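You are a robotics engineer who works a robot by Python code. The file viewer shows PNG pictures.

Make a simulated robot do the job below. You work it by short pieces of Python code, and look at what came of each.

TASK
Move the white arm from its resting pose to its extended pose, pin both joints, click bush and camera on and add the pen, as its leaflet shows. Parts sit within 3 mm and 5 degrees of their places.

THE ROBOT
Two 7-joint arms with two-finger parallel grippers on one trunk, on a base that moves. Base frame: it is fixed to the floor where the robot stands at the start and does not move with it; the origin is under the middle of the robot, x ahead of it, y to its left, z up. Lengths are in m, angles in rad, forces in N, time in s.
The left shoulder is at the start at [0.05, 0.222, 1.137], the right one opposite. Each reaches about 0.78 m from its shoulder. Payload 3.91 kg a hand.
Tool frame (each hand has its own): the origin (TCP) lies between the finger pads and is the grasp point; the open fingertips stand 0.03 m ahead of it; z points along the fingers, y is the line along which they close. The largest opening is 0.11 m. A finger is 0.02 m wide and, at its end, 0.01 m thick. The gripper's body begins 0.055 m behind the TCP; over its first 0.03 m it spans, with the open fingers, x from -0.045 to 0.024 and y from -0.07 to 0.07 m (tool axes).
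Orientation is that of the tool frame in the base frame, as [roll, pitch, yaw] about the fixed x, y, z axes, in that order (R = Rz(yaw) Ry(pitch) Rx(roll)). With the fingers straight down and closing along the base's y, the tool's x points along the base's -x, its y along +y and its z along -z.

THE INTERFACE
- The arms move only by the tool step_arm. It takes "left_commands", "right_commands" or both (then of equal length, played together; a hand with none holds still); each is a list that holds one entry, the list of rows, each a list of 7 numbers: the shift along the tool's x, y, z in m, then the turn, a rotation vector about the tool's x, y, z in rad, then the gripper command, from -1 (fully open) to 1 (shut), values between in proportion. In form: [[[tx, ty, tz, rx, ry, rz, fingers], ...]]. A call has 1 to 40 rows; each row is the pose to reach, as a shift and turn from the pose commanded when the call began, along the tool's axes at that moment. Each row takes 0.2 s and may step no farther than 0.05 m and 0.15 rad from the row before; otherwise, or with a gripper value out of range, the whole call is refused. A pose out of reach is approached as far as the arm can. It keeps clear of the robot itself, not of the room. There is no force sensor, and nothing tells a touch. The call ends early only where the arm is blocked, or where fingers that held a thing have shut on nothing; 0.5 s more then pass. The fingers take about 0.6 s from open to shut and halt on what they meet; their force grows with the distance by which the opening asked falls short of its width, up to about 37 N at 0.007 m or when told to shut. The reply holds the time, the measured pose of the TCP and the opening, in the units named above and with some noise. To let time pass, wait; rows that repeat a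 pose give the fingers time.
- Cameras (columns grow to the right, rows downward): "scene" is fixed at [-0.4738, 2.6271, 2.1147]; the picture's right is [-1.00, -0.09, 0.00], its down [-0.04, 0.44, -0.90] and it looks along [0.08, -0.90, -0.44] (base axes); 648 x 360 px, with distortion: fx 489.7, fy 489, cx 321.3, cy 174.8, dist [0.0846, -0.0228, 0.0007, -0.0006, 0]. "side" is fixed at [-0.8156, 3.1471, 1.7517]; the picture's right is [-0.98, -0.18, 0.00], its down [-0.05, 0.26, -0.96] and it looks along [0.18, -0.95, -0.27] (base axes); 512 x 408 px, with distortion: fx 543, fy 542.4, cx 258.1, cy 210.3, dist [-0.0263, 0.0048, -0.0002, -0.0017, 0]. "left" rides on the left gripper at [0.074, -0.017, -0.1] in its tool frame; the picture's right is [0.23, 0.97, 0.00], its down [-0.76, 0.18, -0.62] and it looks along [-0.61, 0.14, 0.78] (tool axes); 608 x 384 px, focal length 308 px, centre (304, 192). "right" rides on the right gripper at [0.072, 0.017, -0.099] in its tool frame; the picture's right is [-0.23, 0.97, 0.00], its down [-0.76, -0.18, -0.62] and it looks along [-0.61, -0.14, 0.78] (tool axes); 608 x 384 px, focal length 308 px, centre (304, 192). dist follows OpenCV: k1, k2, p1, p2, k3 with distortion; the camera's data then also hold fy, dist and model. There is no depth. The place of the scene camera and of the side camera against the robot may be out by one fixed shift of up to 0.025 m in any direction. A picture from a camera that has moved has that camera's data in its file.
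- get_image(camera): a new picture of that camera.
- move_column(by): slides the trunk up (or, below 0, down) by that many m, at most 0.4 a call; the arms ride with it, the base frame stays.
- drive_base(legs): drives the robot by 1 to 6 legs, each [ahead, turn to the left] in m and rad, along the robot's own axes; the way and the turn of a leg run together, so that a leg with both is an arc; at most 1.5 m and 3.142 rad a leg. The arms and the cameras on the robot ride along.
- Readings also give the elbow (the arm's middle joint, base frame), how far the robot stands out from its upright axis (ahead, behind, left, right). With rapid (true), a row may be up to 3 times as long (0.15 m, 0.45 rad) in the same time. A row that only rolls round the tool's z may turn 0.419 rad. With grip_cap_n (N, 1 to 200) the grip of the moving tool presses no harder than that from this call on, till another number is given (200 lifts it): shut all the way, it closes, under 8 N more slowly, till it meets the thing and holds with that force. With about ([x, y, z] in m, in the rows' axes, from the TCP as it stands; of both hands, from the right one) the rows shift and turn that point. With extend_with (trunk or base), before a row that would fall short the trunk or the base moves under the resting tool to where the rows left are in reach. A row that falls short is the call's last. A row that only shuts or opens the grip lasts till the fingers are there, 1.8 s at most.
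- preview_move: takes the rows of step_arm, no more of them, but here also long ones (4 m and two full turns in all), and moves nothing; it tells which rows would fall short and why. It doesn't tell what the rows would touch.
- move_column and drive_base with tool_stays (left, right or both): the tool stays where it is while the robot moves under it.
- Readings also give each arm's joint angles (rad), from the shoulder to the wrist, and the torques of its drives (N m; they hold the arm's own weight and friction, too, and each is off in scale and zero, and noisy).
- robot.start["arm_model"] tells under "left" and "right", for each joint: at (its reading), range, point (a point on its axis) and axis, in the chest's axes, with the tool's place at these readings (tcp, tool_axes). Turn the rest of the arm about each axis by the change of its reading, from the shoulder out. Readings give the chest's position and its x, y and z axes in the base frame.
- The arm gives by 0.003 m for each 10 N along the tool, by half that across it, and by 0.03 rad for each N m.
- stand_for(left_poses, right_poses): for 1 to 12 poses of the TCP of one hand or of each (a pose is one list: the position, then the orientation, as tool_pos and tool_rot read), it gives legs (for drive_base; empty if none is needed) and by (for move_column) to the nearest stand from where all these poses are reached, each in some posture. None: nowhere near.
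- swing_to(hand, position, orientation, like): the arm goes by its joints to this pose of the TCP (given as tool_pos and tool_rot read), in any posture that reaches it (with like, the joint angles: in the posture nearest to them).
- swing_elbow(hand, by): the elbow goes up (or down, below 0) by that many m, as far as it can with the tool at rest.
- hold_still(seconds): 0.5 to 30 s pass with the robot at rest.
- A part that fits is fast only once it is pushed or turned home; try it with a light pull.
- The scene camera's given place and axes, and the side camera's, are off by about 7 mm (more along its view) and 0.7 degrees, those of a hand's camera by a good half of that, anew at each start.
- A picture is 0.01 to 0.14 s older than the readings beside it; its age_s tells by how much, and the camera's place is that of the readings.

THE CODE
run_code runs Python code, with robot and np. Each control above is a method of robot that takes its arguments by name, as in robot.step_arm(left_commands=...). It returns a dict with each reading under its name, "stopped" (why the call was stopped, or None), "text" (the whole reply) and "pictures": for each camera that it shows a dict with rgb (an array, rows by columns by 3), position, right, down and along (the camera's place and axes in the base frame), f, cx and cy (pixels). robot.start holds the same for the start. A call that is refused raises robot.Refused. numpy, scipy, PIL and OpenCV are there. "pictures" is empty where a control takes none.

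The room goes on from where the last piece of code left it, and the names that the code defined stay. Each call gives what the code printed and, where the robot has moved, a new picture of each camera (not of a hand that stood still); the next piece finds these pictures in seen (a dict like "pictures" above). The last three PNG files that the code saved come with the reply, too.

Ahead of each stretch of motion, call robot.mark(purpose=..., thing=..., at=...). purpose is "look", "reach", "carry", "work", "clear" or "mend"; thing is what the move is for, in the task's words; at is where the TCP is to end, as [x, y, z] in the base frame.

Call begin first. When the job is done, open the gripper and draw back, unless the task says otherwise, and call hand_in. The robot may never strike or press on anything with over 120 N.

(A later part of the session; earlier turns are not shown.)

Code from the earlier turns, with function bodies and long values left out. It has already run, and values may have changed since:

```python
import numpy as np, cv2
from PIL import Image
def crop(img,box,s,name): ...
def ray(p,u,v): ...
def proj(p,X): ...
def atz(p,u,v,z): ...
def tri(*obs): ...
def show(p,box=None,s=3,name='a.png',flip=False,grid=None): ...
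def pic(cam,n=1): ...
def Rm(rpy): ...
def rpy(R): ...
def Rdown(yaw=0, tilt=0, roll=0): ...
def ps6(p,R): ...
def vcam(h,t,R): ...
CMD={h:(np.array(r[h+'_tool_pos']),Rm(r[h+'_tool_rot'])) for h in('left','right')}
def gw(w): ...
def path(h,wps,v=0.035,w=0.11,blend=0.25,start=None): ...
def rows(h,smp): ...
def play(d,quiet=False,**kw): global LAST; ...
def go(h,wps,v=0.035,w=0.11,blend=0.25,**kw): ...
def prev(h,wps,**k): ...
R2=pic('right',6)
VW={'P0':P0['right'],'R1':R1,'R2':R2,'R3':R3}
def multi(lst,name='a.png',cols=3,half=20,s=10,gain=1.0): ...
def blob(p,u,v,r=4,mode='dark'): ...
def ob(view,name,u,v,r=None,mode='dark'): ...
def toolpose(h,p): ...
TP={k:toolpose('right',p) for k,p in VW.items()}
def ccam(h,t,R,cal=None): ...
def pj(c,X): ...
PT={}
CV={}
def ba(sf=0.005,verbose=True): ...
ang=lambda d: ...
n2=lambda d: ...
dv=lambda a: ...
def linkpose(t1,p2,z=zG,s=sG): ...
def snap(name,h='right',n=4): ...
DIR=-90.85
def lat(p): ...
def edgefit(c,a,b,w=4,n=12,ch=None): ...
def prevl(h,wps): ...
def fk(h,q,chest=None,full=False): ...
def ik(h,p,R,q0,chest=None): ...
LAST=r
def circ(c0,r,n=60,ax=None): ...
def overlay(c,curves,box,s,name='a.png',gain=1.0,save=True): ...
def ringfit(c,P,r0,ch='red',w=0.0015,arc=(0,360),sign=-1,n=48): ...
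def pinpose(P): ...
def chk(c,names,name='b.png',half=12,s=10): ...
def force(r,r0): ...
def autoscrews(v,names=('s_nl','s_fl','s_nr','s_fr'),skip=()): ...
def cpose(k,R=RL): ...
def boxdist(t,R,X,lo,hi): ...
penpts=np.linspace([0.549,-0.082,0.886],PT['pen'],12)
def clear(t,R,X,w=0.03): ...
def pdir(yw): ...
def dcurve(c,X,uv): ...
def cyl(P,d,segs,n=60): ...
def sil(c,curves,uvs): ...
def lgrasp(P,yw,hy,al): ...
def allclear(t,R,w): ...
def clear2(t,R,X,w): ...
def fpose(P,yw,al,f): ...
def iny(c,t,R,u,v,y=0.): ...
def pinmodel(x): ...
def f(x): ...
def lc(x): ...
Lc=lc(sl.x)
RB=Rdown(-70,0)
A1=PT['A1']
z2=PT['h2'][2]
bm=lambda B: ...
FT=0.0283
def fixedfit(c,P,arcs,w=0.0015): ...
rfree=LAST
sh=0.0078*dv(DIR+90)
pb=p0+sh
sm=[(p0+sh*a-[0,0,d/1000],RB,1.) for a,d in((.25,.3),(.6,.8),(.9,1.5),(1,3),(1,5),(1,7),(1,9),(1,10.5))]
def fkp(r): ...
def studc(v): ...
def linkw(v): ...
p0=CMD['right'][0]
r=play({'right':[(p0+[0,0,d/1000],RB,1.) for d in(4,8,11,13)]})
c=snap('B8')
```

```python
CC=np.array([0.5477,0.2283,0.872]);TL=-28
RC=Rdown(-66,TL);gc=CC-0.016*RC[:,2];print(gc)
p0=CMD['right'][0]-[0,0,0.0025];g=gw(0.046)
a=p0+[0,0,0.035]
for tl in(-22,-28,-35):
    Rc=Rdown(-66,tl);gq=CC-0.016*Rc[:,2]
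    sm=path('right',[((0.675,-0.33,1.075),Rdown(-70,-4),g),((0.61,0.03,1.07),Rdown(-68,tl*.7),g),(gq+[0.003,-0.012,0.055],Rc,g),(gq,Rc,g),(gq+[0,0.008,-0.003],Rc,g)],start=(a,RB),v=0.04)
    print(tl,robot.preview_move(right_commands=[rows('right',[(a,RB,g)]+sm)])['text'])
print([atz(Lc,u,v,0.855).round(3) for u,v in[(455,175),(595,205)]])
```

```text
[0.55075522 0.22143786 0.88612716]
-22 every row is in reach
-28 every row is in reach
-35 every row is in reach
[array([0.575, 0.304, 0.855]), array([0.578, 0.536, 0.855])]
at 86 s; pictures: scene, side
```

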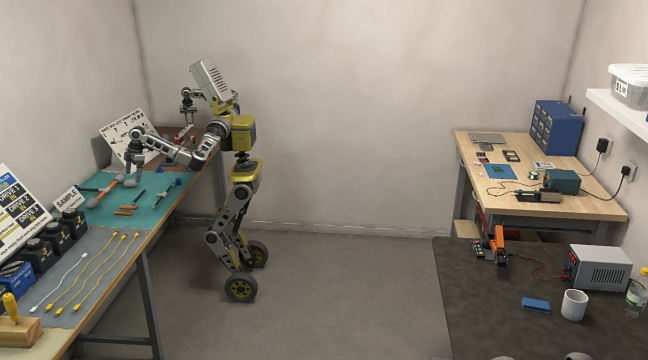

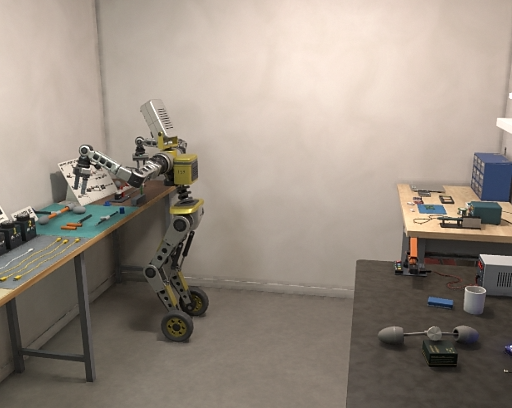

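```python
TL=-24;RC=Rdown(-66,TL);gc=CC-0.016*RC[:,2]
robot.mark(purpose="clear",thing="bush",at=a.tolist())
r=play({'right':[(p0,RB,1.),(p0,RB,g),(p0+[0,0,0.006],RB,g),(p0+[0,0,0.019],RB,g),(a,RB,g)]})
c0=snap('B9')
robot.mark(purpose="reach",thing="camera",at=gc.tolist())
r=go('right',[((0.675,-0.33,1.075),Rdown(-70,-4),g),((0.615,0.03,1.075),Rdown(-68,TL*.7),gw(0.052)),(gc+[0.003,-0.008,0.058],RC,gw(0.052))],v=0.04)
print(r['right_elbow'],r['chest position'])
c=snap('C1')
def boxc(C,yw,z0,z1,dx=.011,dy=.014):
    cs=[np.array([C[0],C[1],0])+a*dx*dv(yw)+b*dy*dv(yw+90) for a,b in((1,1),(1,-1),(-1,-1),(-1,1),(1,1))]
    return [np.array(cs)+[0,0,z1],np.array(cs)+[0,0,z0]]
overlay(c,boxc(CC,-66,.851,.886),(240,50,380,200),6,'a.png',1.6)
overlay(c0,[circ([*PT['tgt'][:2],z2+.01],.0135)],(250,0,360,170),5,'b.png',1.1)
```

```text
right pos [0.6929, -0.4549, 1.0255] err mm [ 0.1 -0.2  1.6] rot err [-0.003 -0.002 -0.003] w 0.046 q [1.627, 1.339, -1.384, 1.597, -1.553, 1.812, -1.655] tq [8.54, -0.99, 5.47, 0.22, 0.03, 0.01, 0.02]
B9 pic-read mm [-0.1 -0.2 -2.2] pic-cmd [ 0.  -0.4 -0.7] [ 0.5 -1.3 -3. ]
right pos [0.5532, 0.2125, 0.9449] err mm [-0.1 -1.9  0.3] rot err [-0.     0.001  0.006] w 0.0522 q [1.511, -0.201, -1.583, 1.552, -1.522, 1.164, -0.264] tq [10.86, -0.1, 6.22, 1.09, 0.07, -0.55, 0.03]
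[0.6172, -0.1423, 1.1214] [0.2805, -0.0021, 1.138]
C1 pic-read mm [0.9 0.5 0.1] pic-cmd [ 0.8 -1.4  0.4] [ 0.8 -0.4  5.4]
at 93 s; pictures: scene, right, side, a.png, b.png
```

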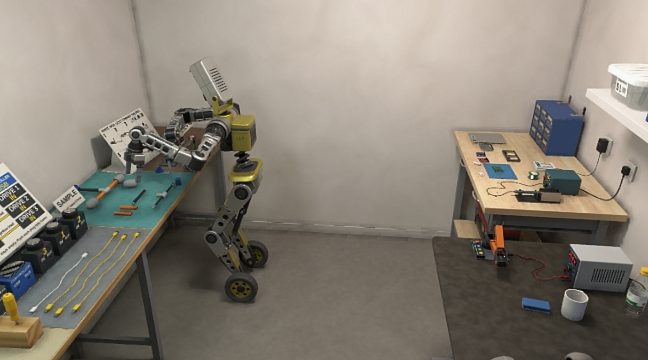

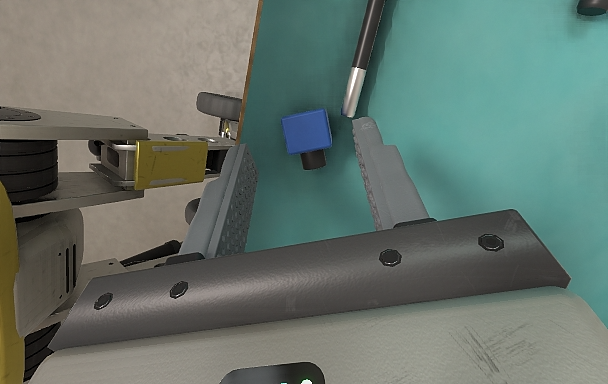

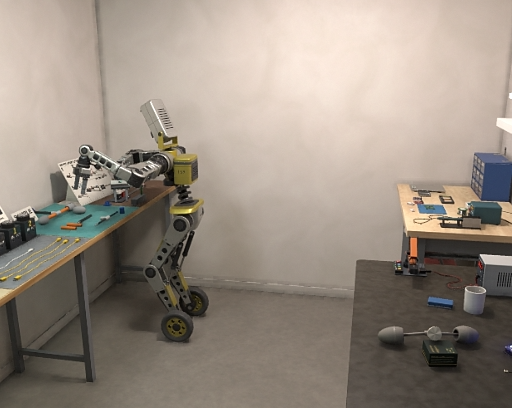

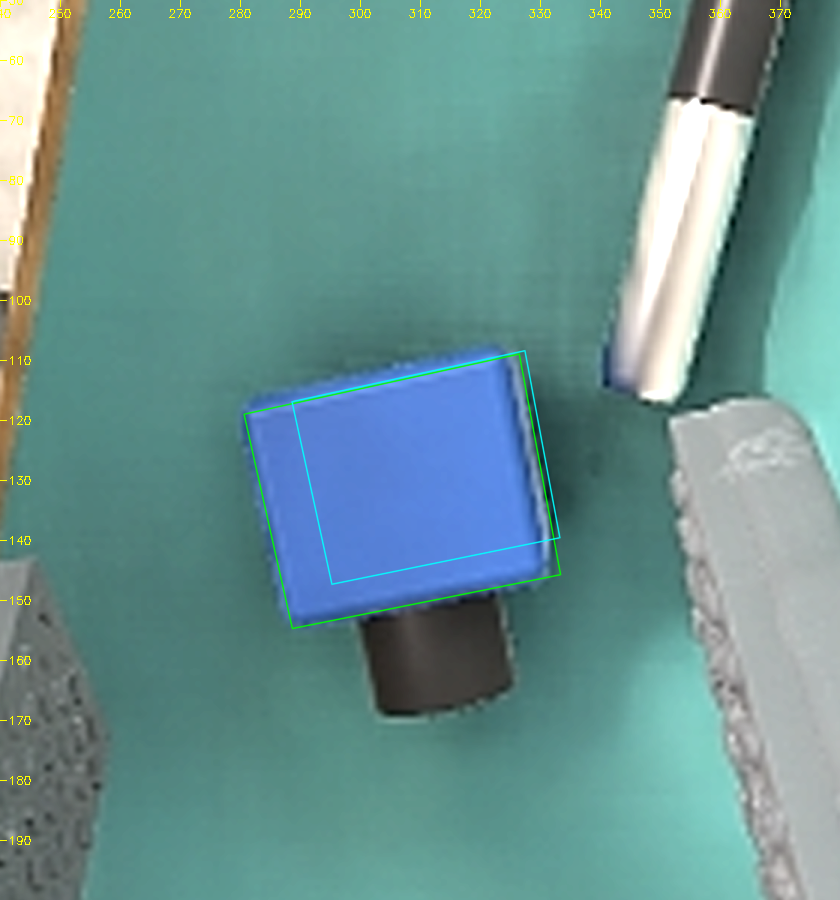

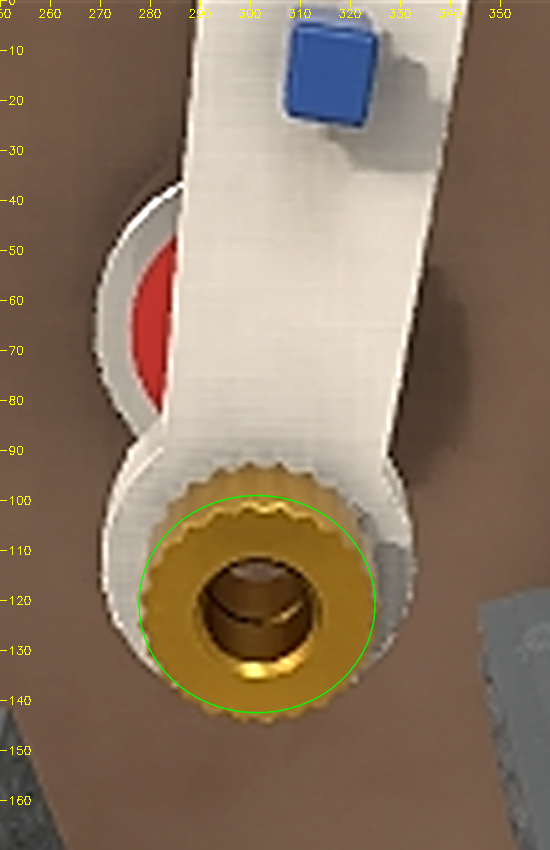

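```python
c=CV['C1']
g_=Lc['rgb'].astype(float)[...,1]
rodL=[]
for u in(458,470,482):
    vs=np.arange(165,195);w=np.clip(np.median(g_[vs,u])*.75-g_[vs,u],0,None);rodL.append((u,(vs[w>0].min()+vs[w>0].max())/2))
print(rodL)
o,d1=ray(Lc,*rodL[0]);_,d2=ray(Lc,*rodL[-1]);n=np.cross(d1,d2)
for q in[(346.5,115),(358.5,68),(376,2)]:
    o2,d=ray(c,*q);print(o2+d*((o-o2)@n)/(d@n))
overlay(Lc,boxc(CC,-66,.851,.886),(385,120,545,220),7,'a.png',1.4)
for z in(0.884,0.886,0.888):
    Q=[atz(c,*q,z) for q in[(280.5,118),(326,108.5),(332.3,145.3),(288.2,154.8)]];print(z,np.mean(Q,0).round(4),[round(n2(Q[i]-Q[i-1]),4) for i in range(4)],ang(Q[3]-Q[0]),ang(Q[2]-Q[1]))
show(R2,(205,120,250,210),12,'b.png',flip=True)
```

```text
[(458, np.float64(175.5)), (470, np.float64(178.0)), (482, np.float64(181.0))]
[0.56943003 0.24269149 0.86162301]
[0.56972215 0.27235584 0.86264453]
[0.57050563 0.31000095 0.86317647]
0.884 [0.5472 0.2283 0.884 ] [np.float64(0.0228), np.float64(0.028), np.float64(0.0222), np.float64(0.028)] -66.92245955451132 -66.9475630597464
0.886 [0.5473 0.2285 0.886 ] [np.float64(0.0226), np.float64(0.0277), np.float64(0.0219), np.float64(0.0277)] -66.92245955451136 -66.94756305974644
0.888 [0.5474 0.2287 0.888 ] [np.float64(0.0223), np.float64(0.0274), np.float64(0.0217), np.float64(0.0274)] -66.92245955451143 -66.9475630597465
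at 93 s; pictures: a.png, b.png
```

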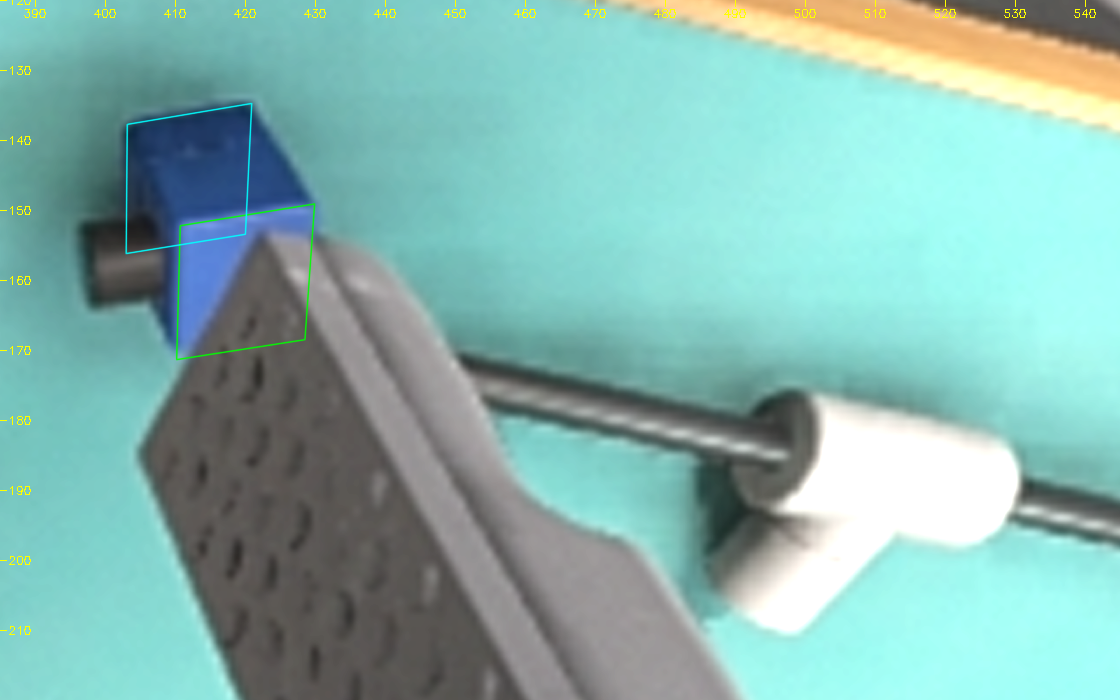

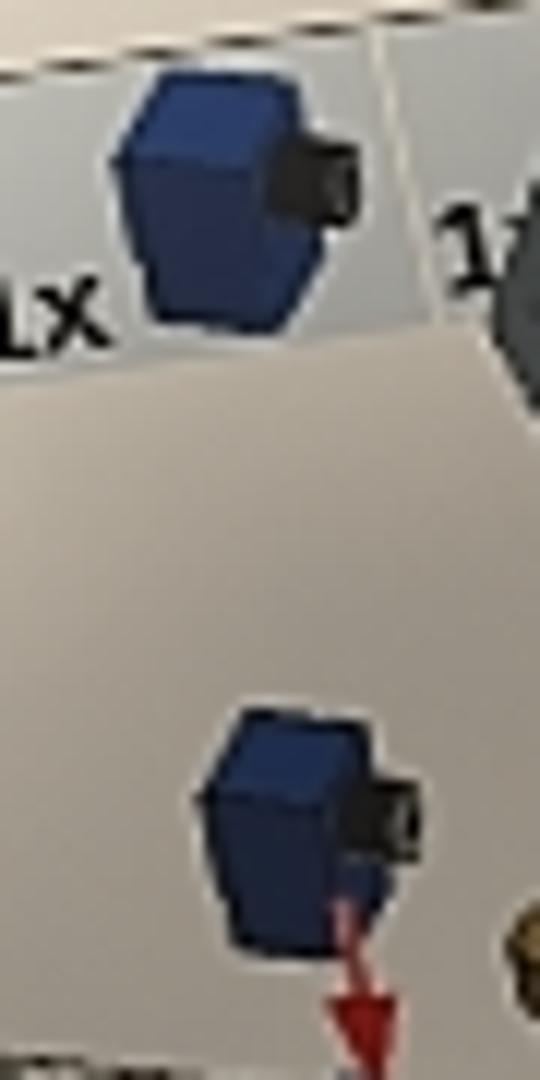

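```python
CC=np.array([0.5473,0.2285,0.886]);YC=-66.9
OFF=TP['C1'][0]-CMD['right'][0];dR=TP['C1'][1]@CMD['right'][1].T;print(OFF)
RC=Rdown(YC,TL)
gc=np.array([*CC[:2],0.8705])-0.0035*dv(YC)-FT*RC[:,2]
RCc=dR.T@RC;g=gw(0.040)
robot.mark(purpose="reach",thing="camera",at=gc.tolist())
sm=path('right',[(gc-OFF+[0,0,0.022],RCc,g),(gc-OFF,RCc,g)],v=0.016)+[(gc-OFF,RCc,g)]
r=play({'right':sm});print(r['right_elbow'])
c0=snap('C2')
Q=np.array([*CC[:2],0])
im=c0['rgb'].astype(int);m=(im[...,2]-im[...,1]>25)&(im[...,2]>80);m[230:]=0
yy,xx=np.nonzero(m);Pm=atz(c0,xx.mean(),yy.mean(),0.886);t,R=TP['C2'];lo=R.T@(Pm-t);print(Pm,lo)
if abs(lo[1])<0.003:
    r=play({'right':[(gc-OFF,RCc,1.)]},grip_cap_n=16)
    c1=snap('C3')
    Image.fromarray(np.hstack([overlay(x,boxc(CC,YC,.851,.886),(255,115,350,225),6,gain=1.3,save=False) for x in(c0,c1)])).save('a.png')
show(CV['E3'],(490,40,590,260),5,'b.png',grid=10)
```

```text
[ 0.00030652 -0.00161682  0.00032979]
right pos [0.5499, 0.2211, 0.894] err mm [-0.2 -1.6 -2. ] rot err [-0.003 -0.     0.004] w 0.0401 q [1.431, -0.23, -1.677, 1.511, -1.604, 1.08, -0.246] tq [10.53, -0.74, 5.82, 1.19, 0.07, -0.49, 0.01]
[0.6104, -0.1342, 1.0978]
C2 pic-read mm [0.3 0.6 1.6] pic-cmd [ 0.1 -1.  -0.5] [ 2.1 -1.3  4.4]
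[0.54697009 0.23059199 0.886     ] [0.00526009 0.00074341 0.01193982]
right pos [0.5499, 0.221, 0.894] err mm [-0.2 -1.7 -2. ] rot err [-0.003 -0.     0.004] w 0.0271 q [1.431, -0.23, -1.679, 1.511, -1.604, 1.08, -0.246] tq [10.47, -1.24, 6.01, 1.18, 0.11, -0.45, -0.03]
C3 pic-read mm [0.3 0.6 1.5] pic-cmd [ 0.1 -1.1 -0.5] [ 2.2 -1.5  4.1]
at 95 s; pictures: scene, right, side, a.png, b.png
```

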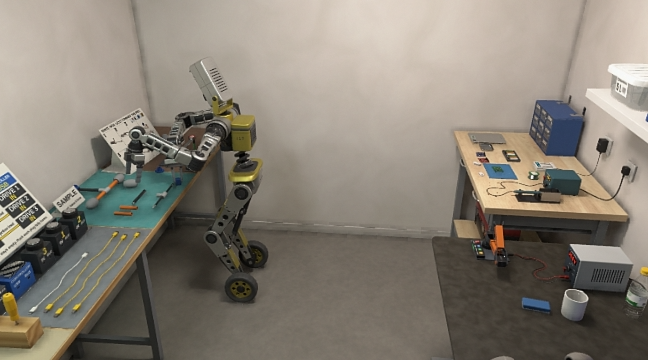

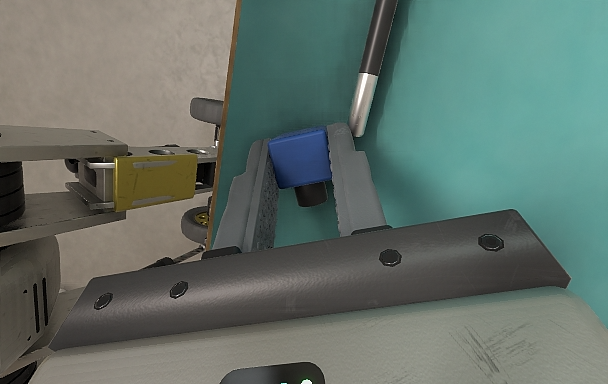

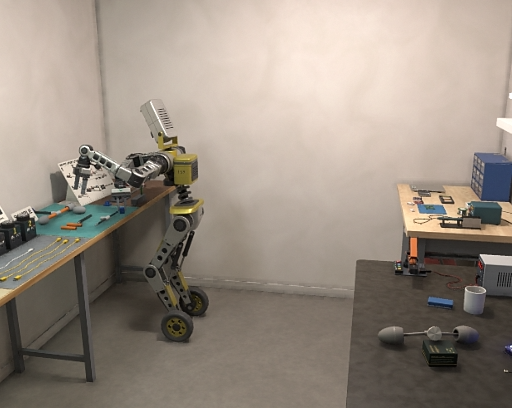

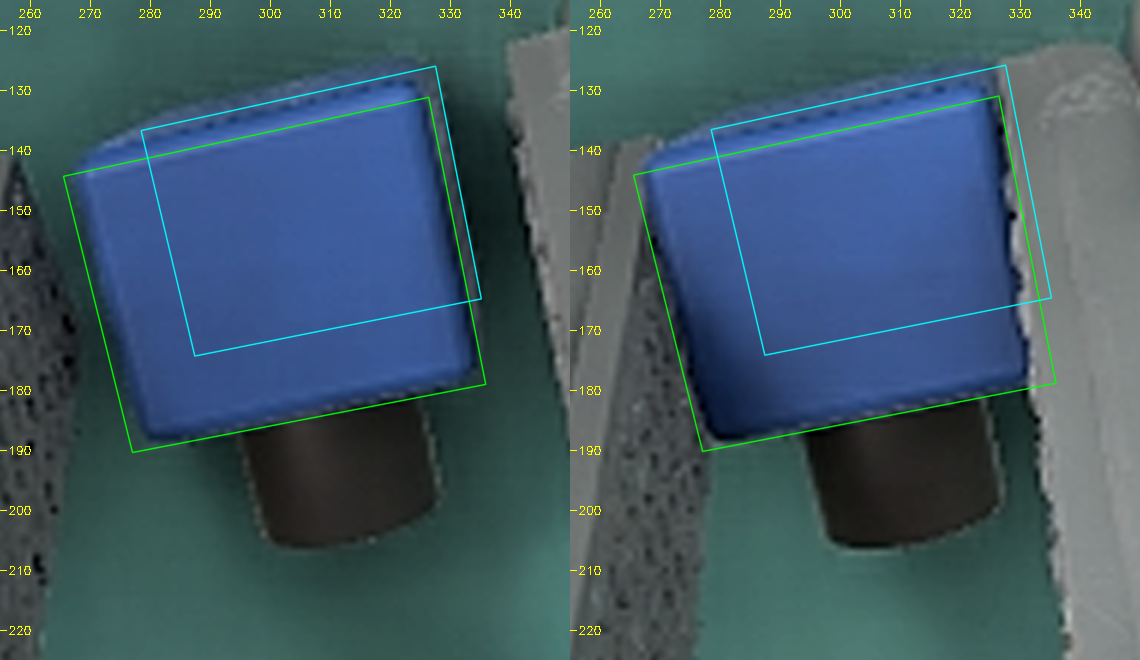

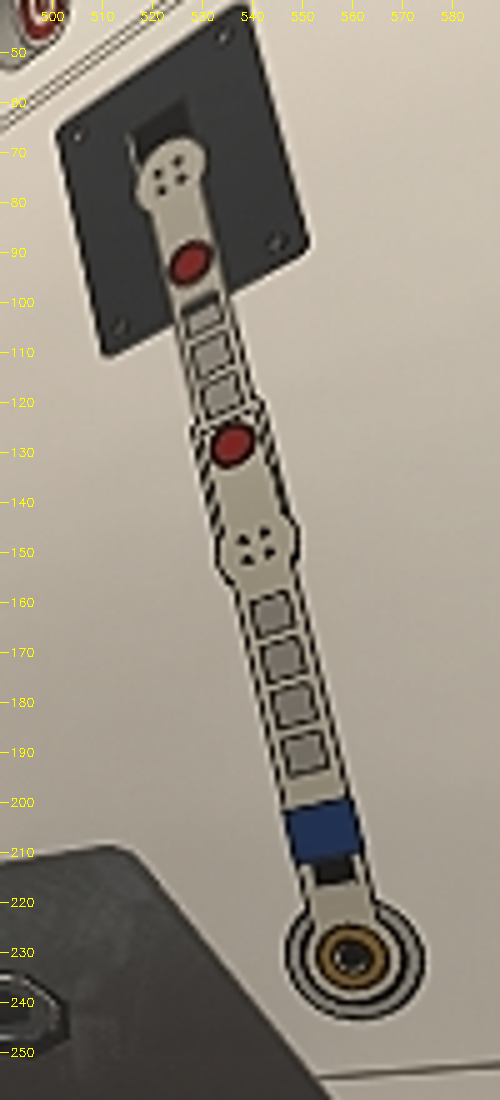

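```python
c=CV['C3'];t3,R3_=TP['C3']
Q=[atz(c,*q,0.8848) for q in[(266.6,142.2),(325.5,129.2),(334.5,177.8),(277.8,189.6)]];Ct=np.mean(Q,0);print(Ct,[round(n2(Q[i]-Q[i-1]),4) for i in range(4)],ang(Q[3]-Q[0]),ang(Q[2]-Q[3]),ang(Q[1]-Q[0]))
cT=R3_.T@(Ct-t3);cB=R3_.T@(np.array([*Ct[:2],0.851])-t3);cDn=R3_.T@[0,0,-1.];print(cT,cB,cDn,np.degrees(np.arctan2(-cDn[0],cDn[2])))
c=CV['B9']
Bt,rr,e=ringfit(c,[*PT['tgt'][:2],z2+.01],0.0135,'rb',w=0.0015);print('bush',Bt,lat(Bt))
TG,e=fixedfit(c,PT['tgt'],[(.0256,-1,(150,240),'grey')]);print('tgt',lat(TG))
ST=atz(c,315.8,14.6,z2+.012);print('stud',ST,lat(ST))
TLc=-np.degrees(np.arctan2(-cDn[0],cDn[2]))
RS=Rdown(DIR,TLc)
hov=ST+[0,0,0.010]-0.031*dv(DIR)-RS@cB
print(hov,pj(ccam('right',hov,RS),ST))
p0,R0=CMD['right']
wps=[(p0+[0.002,-0.004,0.06],R0,1.),((0.63,0.05,1.065),Rdown(-76,TLc),1.),((0.692,-0.24,1.065),RS,1.),(hov,RS,1.)]
sm=path('right',wps,v=0.032)
pin2top=circ(PT['h2']+[0,0,.02],.009,12)
print([round(clear2(p,R,penpts,.03),3) for p,R,_ in sm],[ (p+R@cB).round(3).tolist() for p,R,_ in sm[-9:]])
pr=robot.preview_move(right_commands=[rows('right',sm)]);print(pr['text'])
if 'every row' in pr['text']:
    robot.mark(purpose="carry",thing="camera",at=(ST-[0,0,.012]-RS@cB).tolist())
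    r=play({'right':sm})
    c=snap('C4')
    overlay(c,boxc(ST,DIR,z2,z2+.012,.004,.004),(255,110,355,245),7,'a.png',1.3)
```

```text
[0.54703165 0.22886841 0.8848    ] [np.float64(0.0227), np.float64(0.0273), np.float64(0.0224), np.float64(0.0273)] -67.60220581861421 23.9204234846887 23.28014932258334
[0.00338072 0.00015585 0.01241551] [-0.01034027  0.00012126  0.0433052 ] [-0.40594629 -0.00102334  0.91389636] 23.95045360430016
bush [ 0.69261116 -0.45476293  0.96861301] [0.3903 0.0002]
tgt [ 0.3903 -0.0009]
stud [ 0.69311485 -0.39949752  0.97061301] [ 0.335  -0.0001]
[ 0.69333288 -0.3766279   1.02438709] [318.5417599  196.69771098]
[np.float64(0.182), np.float64(0.19), np.float64(0.19), np.float64(0.175), np.float64(0.159), np.float64(0.145), np.float64(0.134), np.float64(0.123), np.float64(0.116), np.float64(0.113), np.float64(0.113), np.float64(0.1), np.float64(0.094), np.float64(0.099), np.float64(0.109), np.float64(0.125), np.float64(0.146), np.float64(0.169), np.float64(0.193), np.float64(0.217), np.float64(0.241), np.float64(0.267), np.float64(0.29), np.float64(0.3)] [[0.673, -0.147, 1.021], [0.68, -0.178, 1.021], [0.686, -0.209, 1.02], [0.69, -0.24, 1.016], [0.692, -0.271, 1.009], [0.693, -0.302, 1.0], [0.693, -0.332, 0.991], [0.693, -0.357, 0.984], [0.694, -0.369, 0.981]]
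every row is in reach
right pos [0.6923, -0.3772, 1.0262] err mm [-1.  -0.6  1.8] rot err [-0.    -0.001  0.   ] w 0.0271 q [1.478, 1.347, -1.253, 1.616, -1.178, 1.667, -1.227] tq [8.52, 0.53, 5.56, 0.66, 0.44, -0.22, 0.02]
C4 pic-read mm [ 1.7  0.8 -0.1] pic-cmd [0.7 0.2 1.7] [ 2.4 -2.8 -0.9]
at 101 s; pictures: scene, right, side, a.png
```

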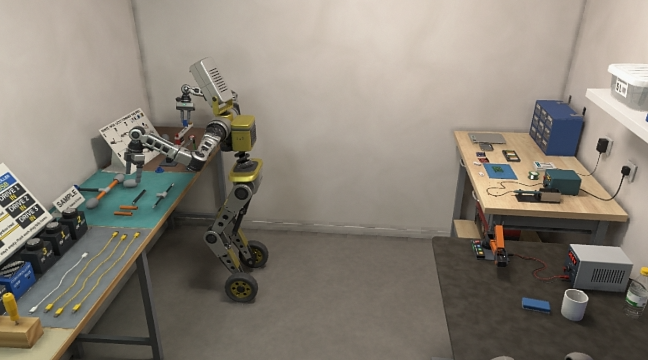

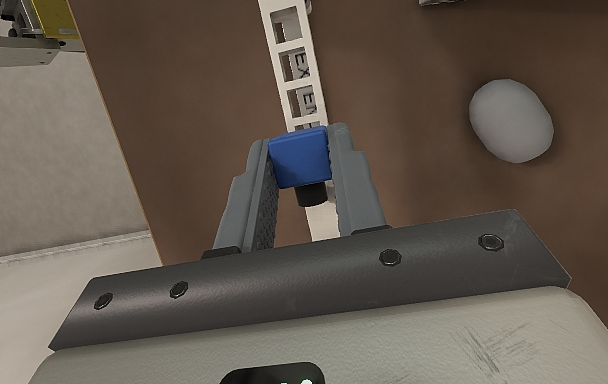

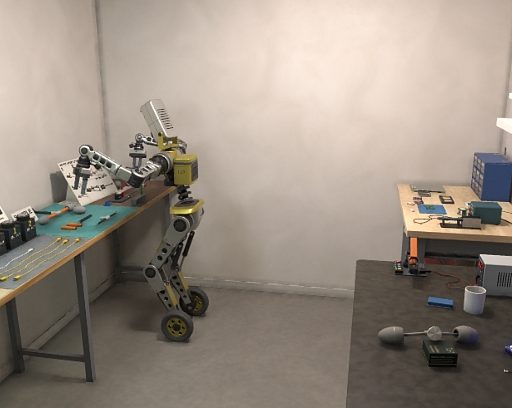

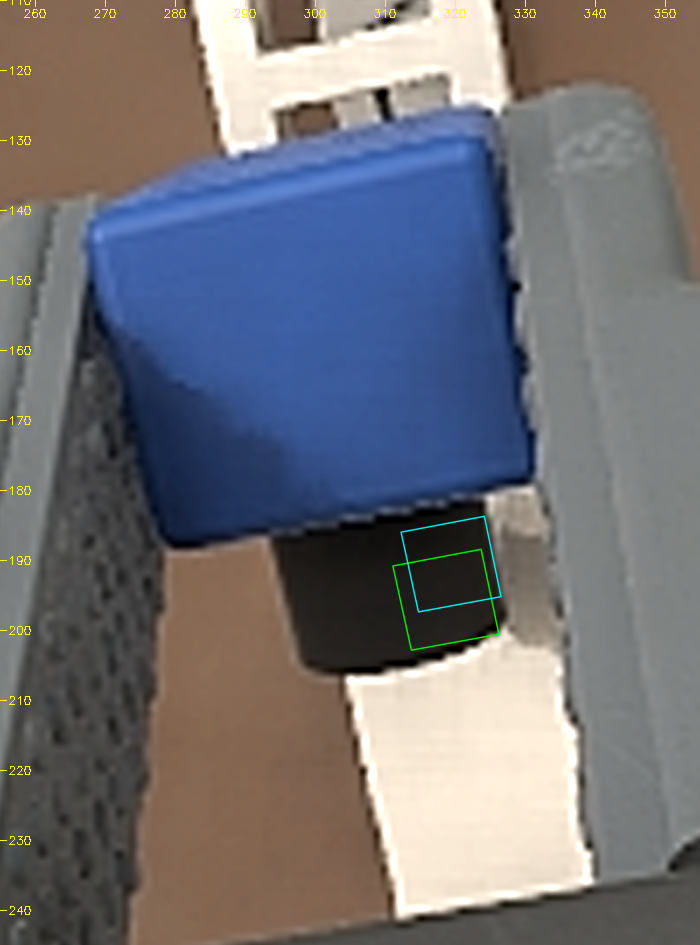

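```python
def linefit(c,a,b,z,w=2.5,n=14):
    P=np.array([atz(c,*uv,z) for uv in edgefit(c,a,b,w,n)]);return P
for v,we,se in(('G0',((294,200.1),(321,195.5)),((312.5,233.3),(323,231.6))),('G1',((294,200),(321,195)),((313,232.8),(324,231)))):
    cc=CV[v];zz=TP[v][0][2]-0.0050
    W=linefit(cc,*we,zz);Sd=linefit(cc,*se,zz);u=-TP[v][1][:,0];print(v,'window to stud edge',((Sd.mean(0)-W.mean(0))@u).round(4),zz)
w12=(PT['w1_0']+PT['w2_0'])/2;w34=(PT['w3_0']+PT['w4_0'])/2
print('BA',n2(PT['stud_0']-w12),n2(w12-w34),PT['stud_0'][2]-w12[2],n2(PT['w1_0']-PT['w2_0']))
cc=CV['B9'];Q=[atz(cc,*q,z2+.012) for q in[(308.5,3.8),(325.6,5.5),(323.5,25.7),(306.5,23.8)]];print('stud size',[round(n2(Q[i]-Q[i-1]),4) for i in range(4)])
def linkframe(c,z,s_edge,rng=(0.235,0.29)):
    """lateral offset and slope of link 2, and the measured s of a window cross edge"""
    f=lambda s,l:np.array([*(A1+s*dv(DIR)+l*dv(DIR+90))[:2],z])
    L=np.array([lat(x) for x in linefit(c,pj(c,f(rng[0],-.013)),pj(c,f(rng[1],-.013)),z,4,24)])
    E=np.array([lat(x) for x in linefit(c,pj(c,f(s_edge,-.005)),pj(c,f(s_edge,.005)),z,3.5,10)])
    return L,E
c=CV['C4'];t,R=TP['C4']
L,E=linkframe(c,z2,0.2475);print(np.polyfit(L[:,0]-.335,L[:,1],1),np.median(E[:,0]))
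d=ST+[0,0,0.003]-(t+R@cB);print(d)
p0,R0=CMD['right']
r=go('right',[(p0+d*[.85,.85,.4],RS,1.),(p0+d,RS,1.)],v=0.011)
c=snap('C5');t,R=TP['C5']
L,E=linkframe(c,z2,0.3083,(0.26,0.315));print(np.polyfit(L[:,0]-.335,L[:,1],1),np.median(E[:,0]),'part',lat(t+R@cB),(t+R@cB)[2]-z2)
f=lambda s,l:np.array([*(A1+s*dv(DIR)+l*dv(DIR+90))[:2],z2])
overlay(c,[np.array([f(.24,-.013),f(.33,-.013)]),np.array([f(.24,.013),f(.33,.013)]),np.array([f(.29,-.0078),f(.3083,-.0078),f(.3083,.0078),f(.29,.0078)]),circ(Bt,.0135)],(250,20,360,245),5,'a.png',1.1)
```

```text
G0 window to stud edge 0.0237 0.95780948751492
G1 window to stud edge 0.0237 0.9569191556694651
BA 0.026382001996516736 0.06066490938571169 0.01198983889137828 0.01561572862261335
stud size [np.float64(0.008), np.float64(0.0077), np.float64(0.0081), np.float64(0.008)]
[ 0.00098228 -0.01217401] 0.24675
[-0.00039362 -0.03088676 -0.00879018]
right pos [0.6923, -0.407, 1.0162] err mm [-0.6  0.5  0.6] rot err [-0.    -0.003  0.002] w 0.0271 q [1.454, 1.368, -1.253, 1.532, -1.189, 1.684, -1.333] tq [7.9, 1.67, 5.36, 0.86, 0.4, -0.19, -0.05]
C5 pic-read mm [ 1.1 -1.   0. ] pic-cmd [ 0.5 -0.5  0.6] [ 2.7 -2.5  0.7]
[-0.0012569  -0.01239803] 0.30745 part [ 0.3348 -0.    ] 0.013841271878218708
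at 102 s; pictures: scene, right, side, a.png
```

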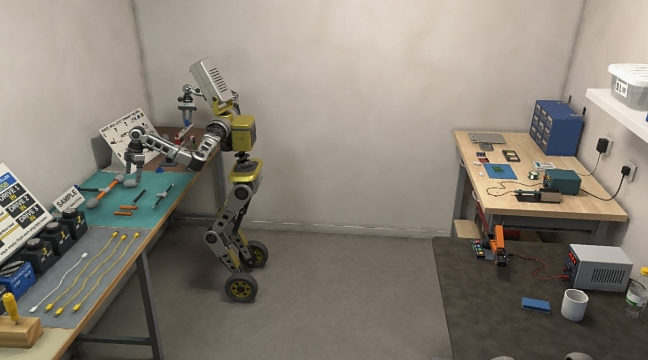

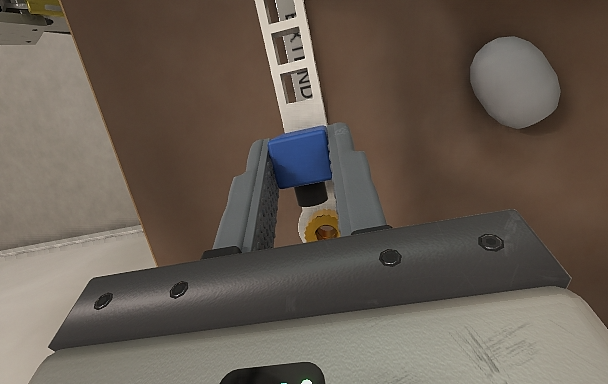

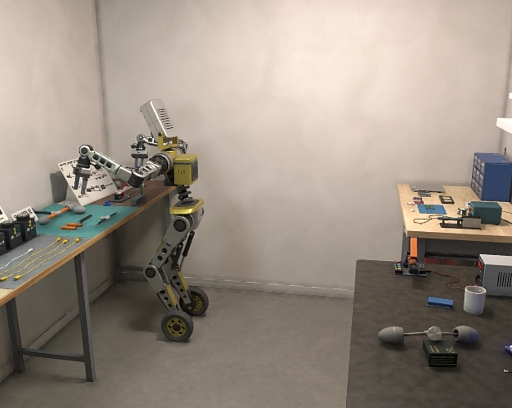

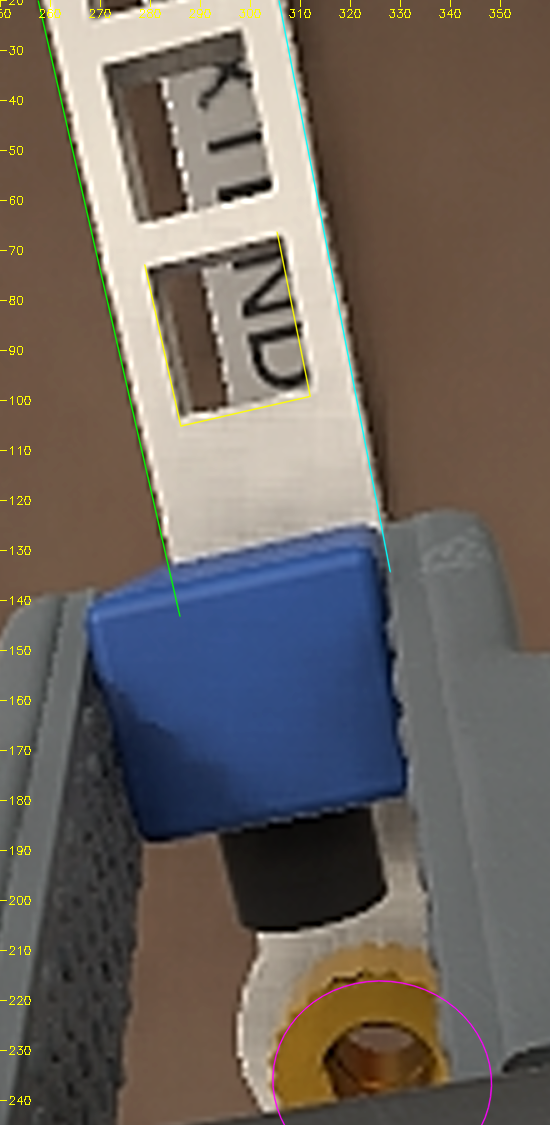

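```python
rfree=LAST;p0=CMD['right'][0]+0.00045*dv(DIR+90)+0.0002*dv(DIR)
r=play({'right':[(p0-[0,0,d/1000],RS,1.) for d in(0.7,2,3.7,5.5,7)]});print(force(r,rfree),'fk moved',(fkp(r)-fkp(rfree))*1000)
c=snap('C6');t,R=TP['C6']
L,E=linkframe(c,z2,0.3078,(0.26,0.315));print(np.polyfit(L[:,0]-.335,L[:,1],1),np.median(E[:,0]),'part',lat(t+R@cB),(t+R@cB)[2]-z2)
Image.fromarray(np.hstack([overlay(x,[],(258,60,348,245),5,gain=1.1,save=False) for x in(CV['C5'],c)])).save('a.png')
```

```text
right pos [0.6938, -0.408, 1.0099] err mm [ 0.4 -0.3  1.3] rot err [-0.    -0.003 -0.   ] w 0.0271 q [1.438, 1.368, -1.258, 1.536, -1.19, 1.663, -1.34] tq [8.12, 2.06, 5.4, 0.75, 0.47, -0.2, -0.09]
[-0.1 -0.1  0.5] fk moved [ 0.9293888   1.57199748 -7.04613953]
C6 pic-read mm [ 0.9  1.3 -0.8] pic-cmd [1.3 1.1 0.5] [ 3.7 -3.4  1.1]
[-0.00377489 -0.01209436] 0.3076 part [0.3346 0.0013] 0.007125362555462811
at 103 s; pictures: scene, right, side, a.png
```

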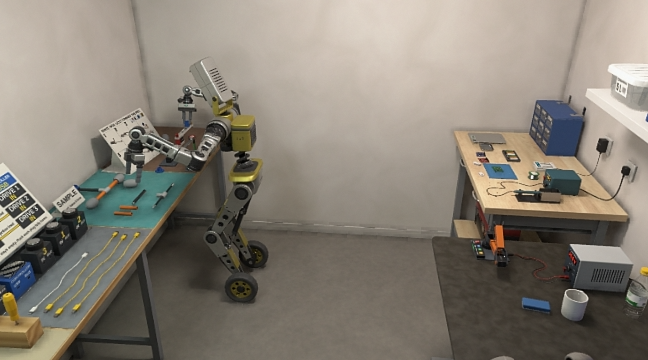

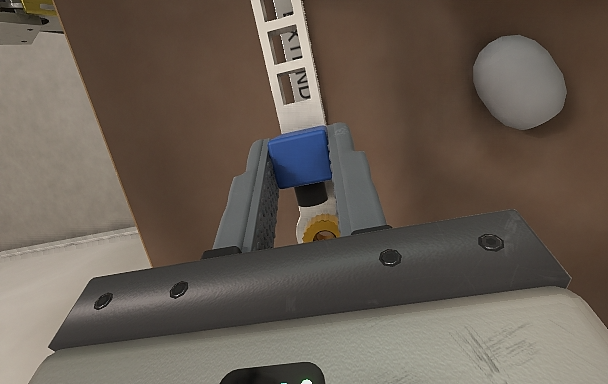

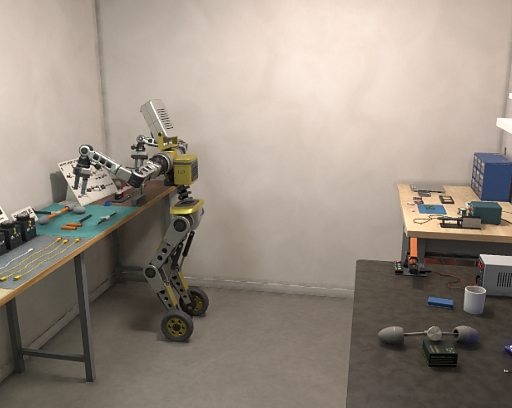

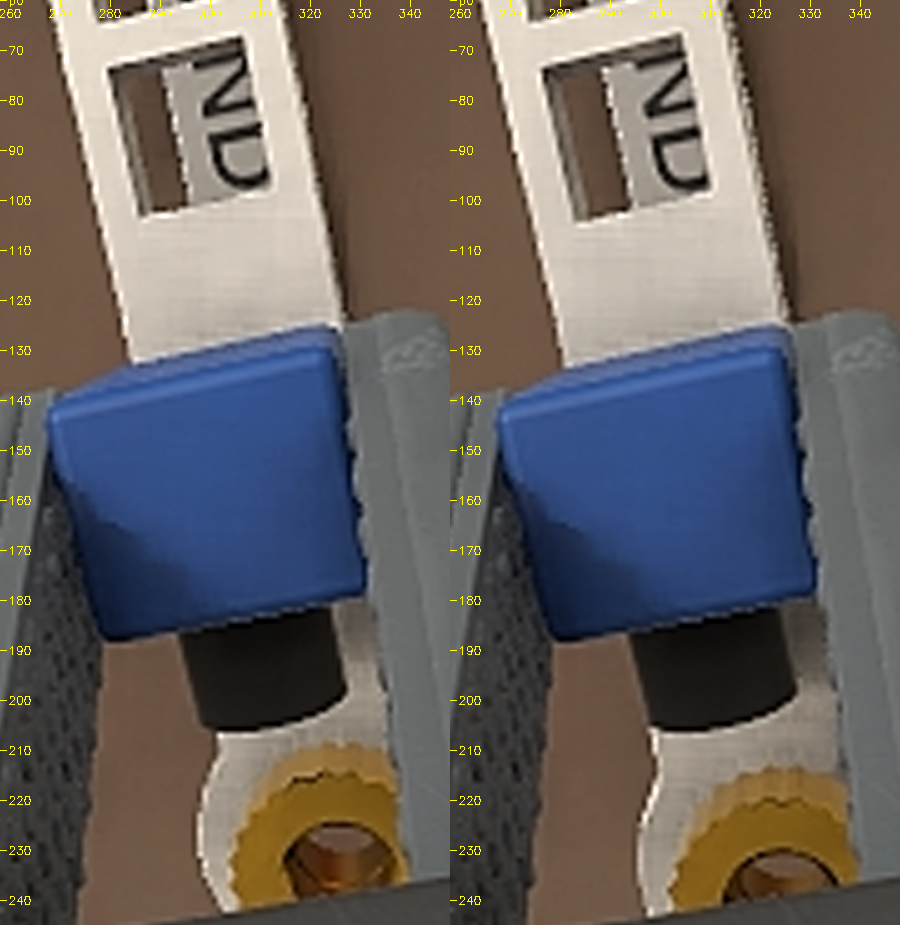

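```python
rfree=LAST;p0=CMD['right'][0]-0.0004*dv(DIR+90)
robot.mark(purpose="work",thing="camera",at=(p0-[0,0,0.007]).tolist())
r=play({'right':[(p0-[0,0,d/1000],RS,1.) for d in(2,4.5,7,9.5,12,14)]},grip_cap_n=26);print(force(r,rfree),'fk moved',(fkp(r)-fkp(rfree))*1000)
c=snap('C7');t,R=TP['C7']
L,E=linkframe(c,z2,0.3078,(0.26,0.315));print(np.polyfit(L[:,0]-.335,L[:,1],1),np.median(E[:,0]),'part',lat(t+R@cB),(t+R@cB)[2]-z2)
Image.fromarray(np.hstack([overlay(x,[],(258,60,348,245),5,gain=1.1,save=False) for x in(CV['C6'],c)])).save('a.png')
```

```text
right pos [0.6926, -0.4061, 1.0043] err mm [-0.4  1.6  9.7] rot err [ 0.004 -0.006  0.001] w 0.027 q [1.421, 1.372, -1.26, 1.536, -1.19, 1.646, -1.351] tq [1.21, 1.75, 0.59, 0.15, -0.98, -0.09, -0.16]
[  1.2  -1.1 -16.5] fk moved [-0.97792707  0.4127464  -4.86067255]
C7 pic-read mm [ 1.4 -0.5 -0. ] pic-cmd [1.  1.2 9.7] [ 6.2 -7.2  0.9]
[-0.00432513 -0.01281262] 0.307 part [0.3335 0.0005] 0.0019418483026290012
at 105 s; pictures: scene, right, side, a.png
```

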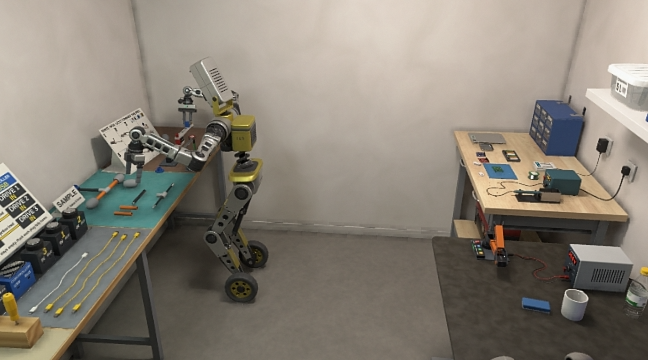

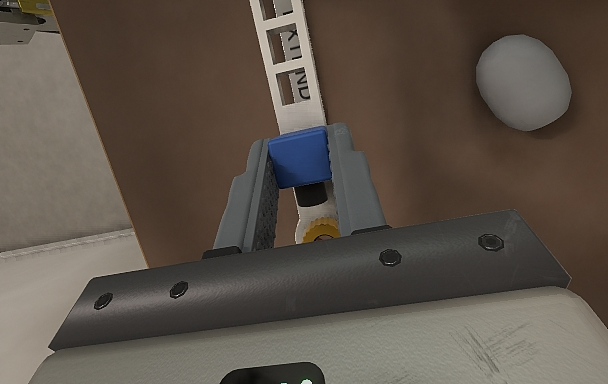

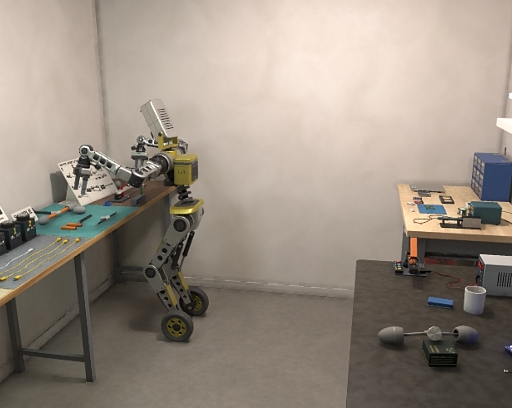

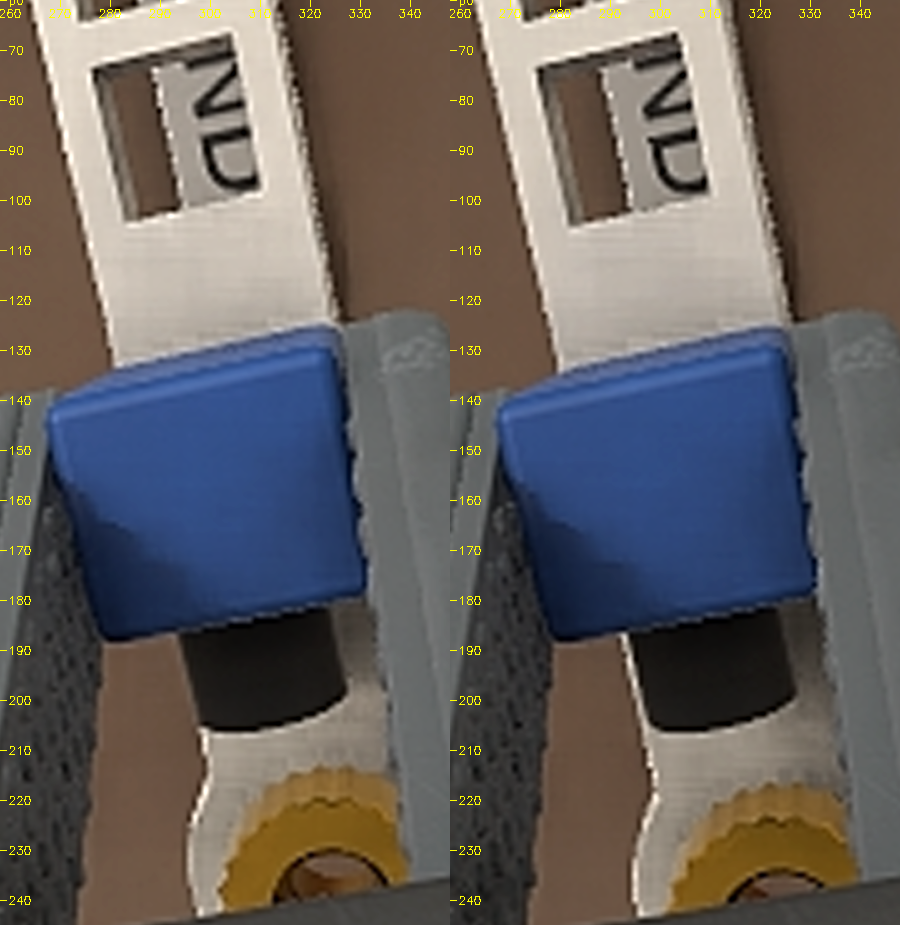

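```python
p0=CMD['right'][0]
robot.mark(purpose="work",thing="camera",at=(p0+[0,0,0.009]).tolist())
r=play({'right':[(p0+[0,0,d/1000],RS,1.) for d in(3.5,7,10,12)]});print(force(r,rfree),'fk moved',(fkp(r)-fkp(rfree))*1000)
c=snap('C8');t,R=TP['C8']
L,E=linkframe(c,z2,0.3078,(0.26,0.315));print(np.polyfit(L[:,0]-.335,L[:,1],1),np.median(E[:,0]),'part',lat(t+R@cB),(t+R@cB)[2]-z2)
Image.fromarray(np.hstack([overlay(x,[],(258,60,348,245),5,gain=1.1,save=False) for x in(CV['C7'],c)])).save('a.png')
# how high does the bush's top stand over the ring? concentric circles in one picture
c=CV['B9']
Pr,e=fixedfit(c,[*Bt[:2],z2],[(.01865,-1,(190,235),'grey'),(.01865,-1,(335,385),'grey')]);print(Pr,e)
for h in(0.009,0.010,0.011,0.012):
    Pb,rr,e=ringfit(c,[*Bt[:2],z2+h],0.0135,'rb',w=0.0015,arc=(195,385));print(h,((Pb-Pr)*1000).round(2),rr)
overlay(c,[circ(Pr,.01865),circ(Pr,.0137),circ(Pr+[0,0,.01],.0137),circ(Pr+[0,0,.01],.0072)],(262,80,342,152),12,'b.png',1.1)
```

```text
right pos [0.6931, -0.4061, 1.0043] err mm [ 0.1  1.6 -2.3] rot err [ 0.002 -0.002  0.002] w 0.027 q [1.422, 1.372, -1.257, 1.541, -1.19, 1.651, -1.346] tq [10.91, 3.14, 7.57, 0.23, 0.36, 0.07, 0.1]
[-1.2 -3.6  7.1] fk moved [-0.05685378  1.74622474 -4.48940167]
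C8 pic-read mm [ 1.5 -1.6  0.3] pic-cmd [ 1.6  0.  -2. ] [ 5.9 -6.6  1.4]
[-0.00271174 -0.01234736] 0.3076 part [0.3341 0.001 ] 0.0020893447835178547
[ 0.6927281  -0.45429223  0.95861301] 0.12975833108355012
0.009 [ 0.15 -1.41  9.  ] 0.013385400074443296
0.01 [ 0.06 -0.85 10.  ] 0.01335045029410112
0.011 [ 0.02 -0.39 11.  ] 0.01325233763227877
0.012 [-0.05  0.09 12.  ] 0.013137234059629955
at 106 s; pictures: scene, side, a.png, b.png
```

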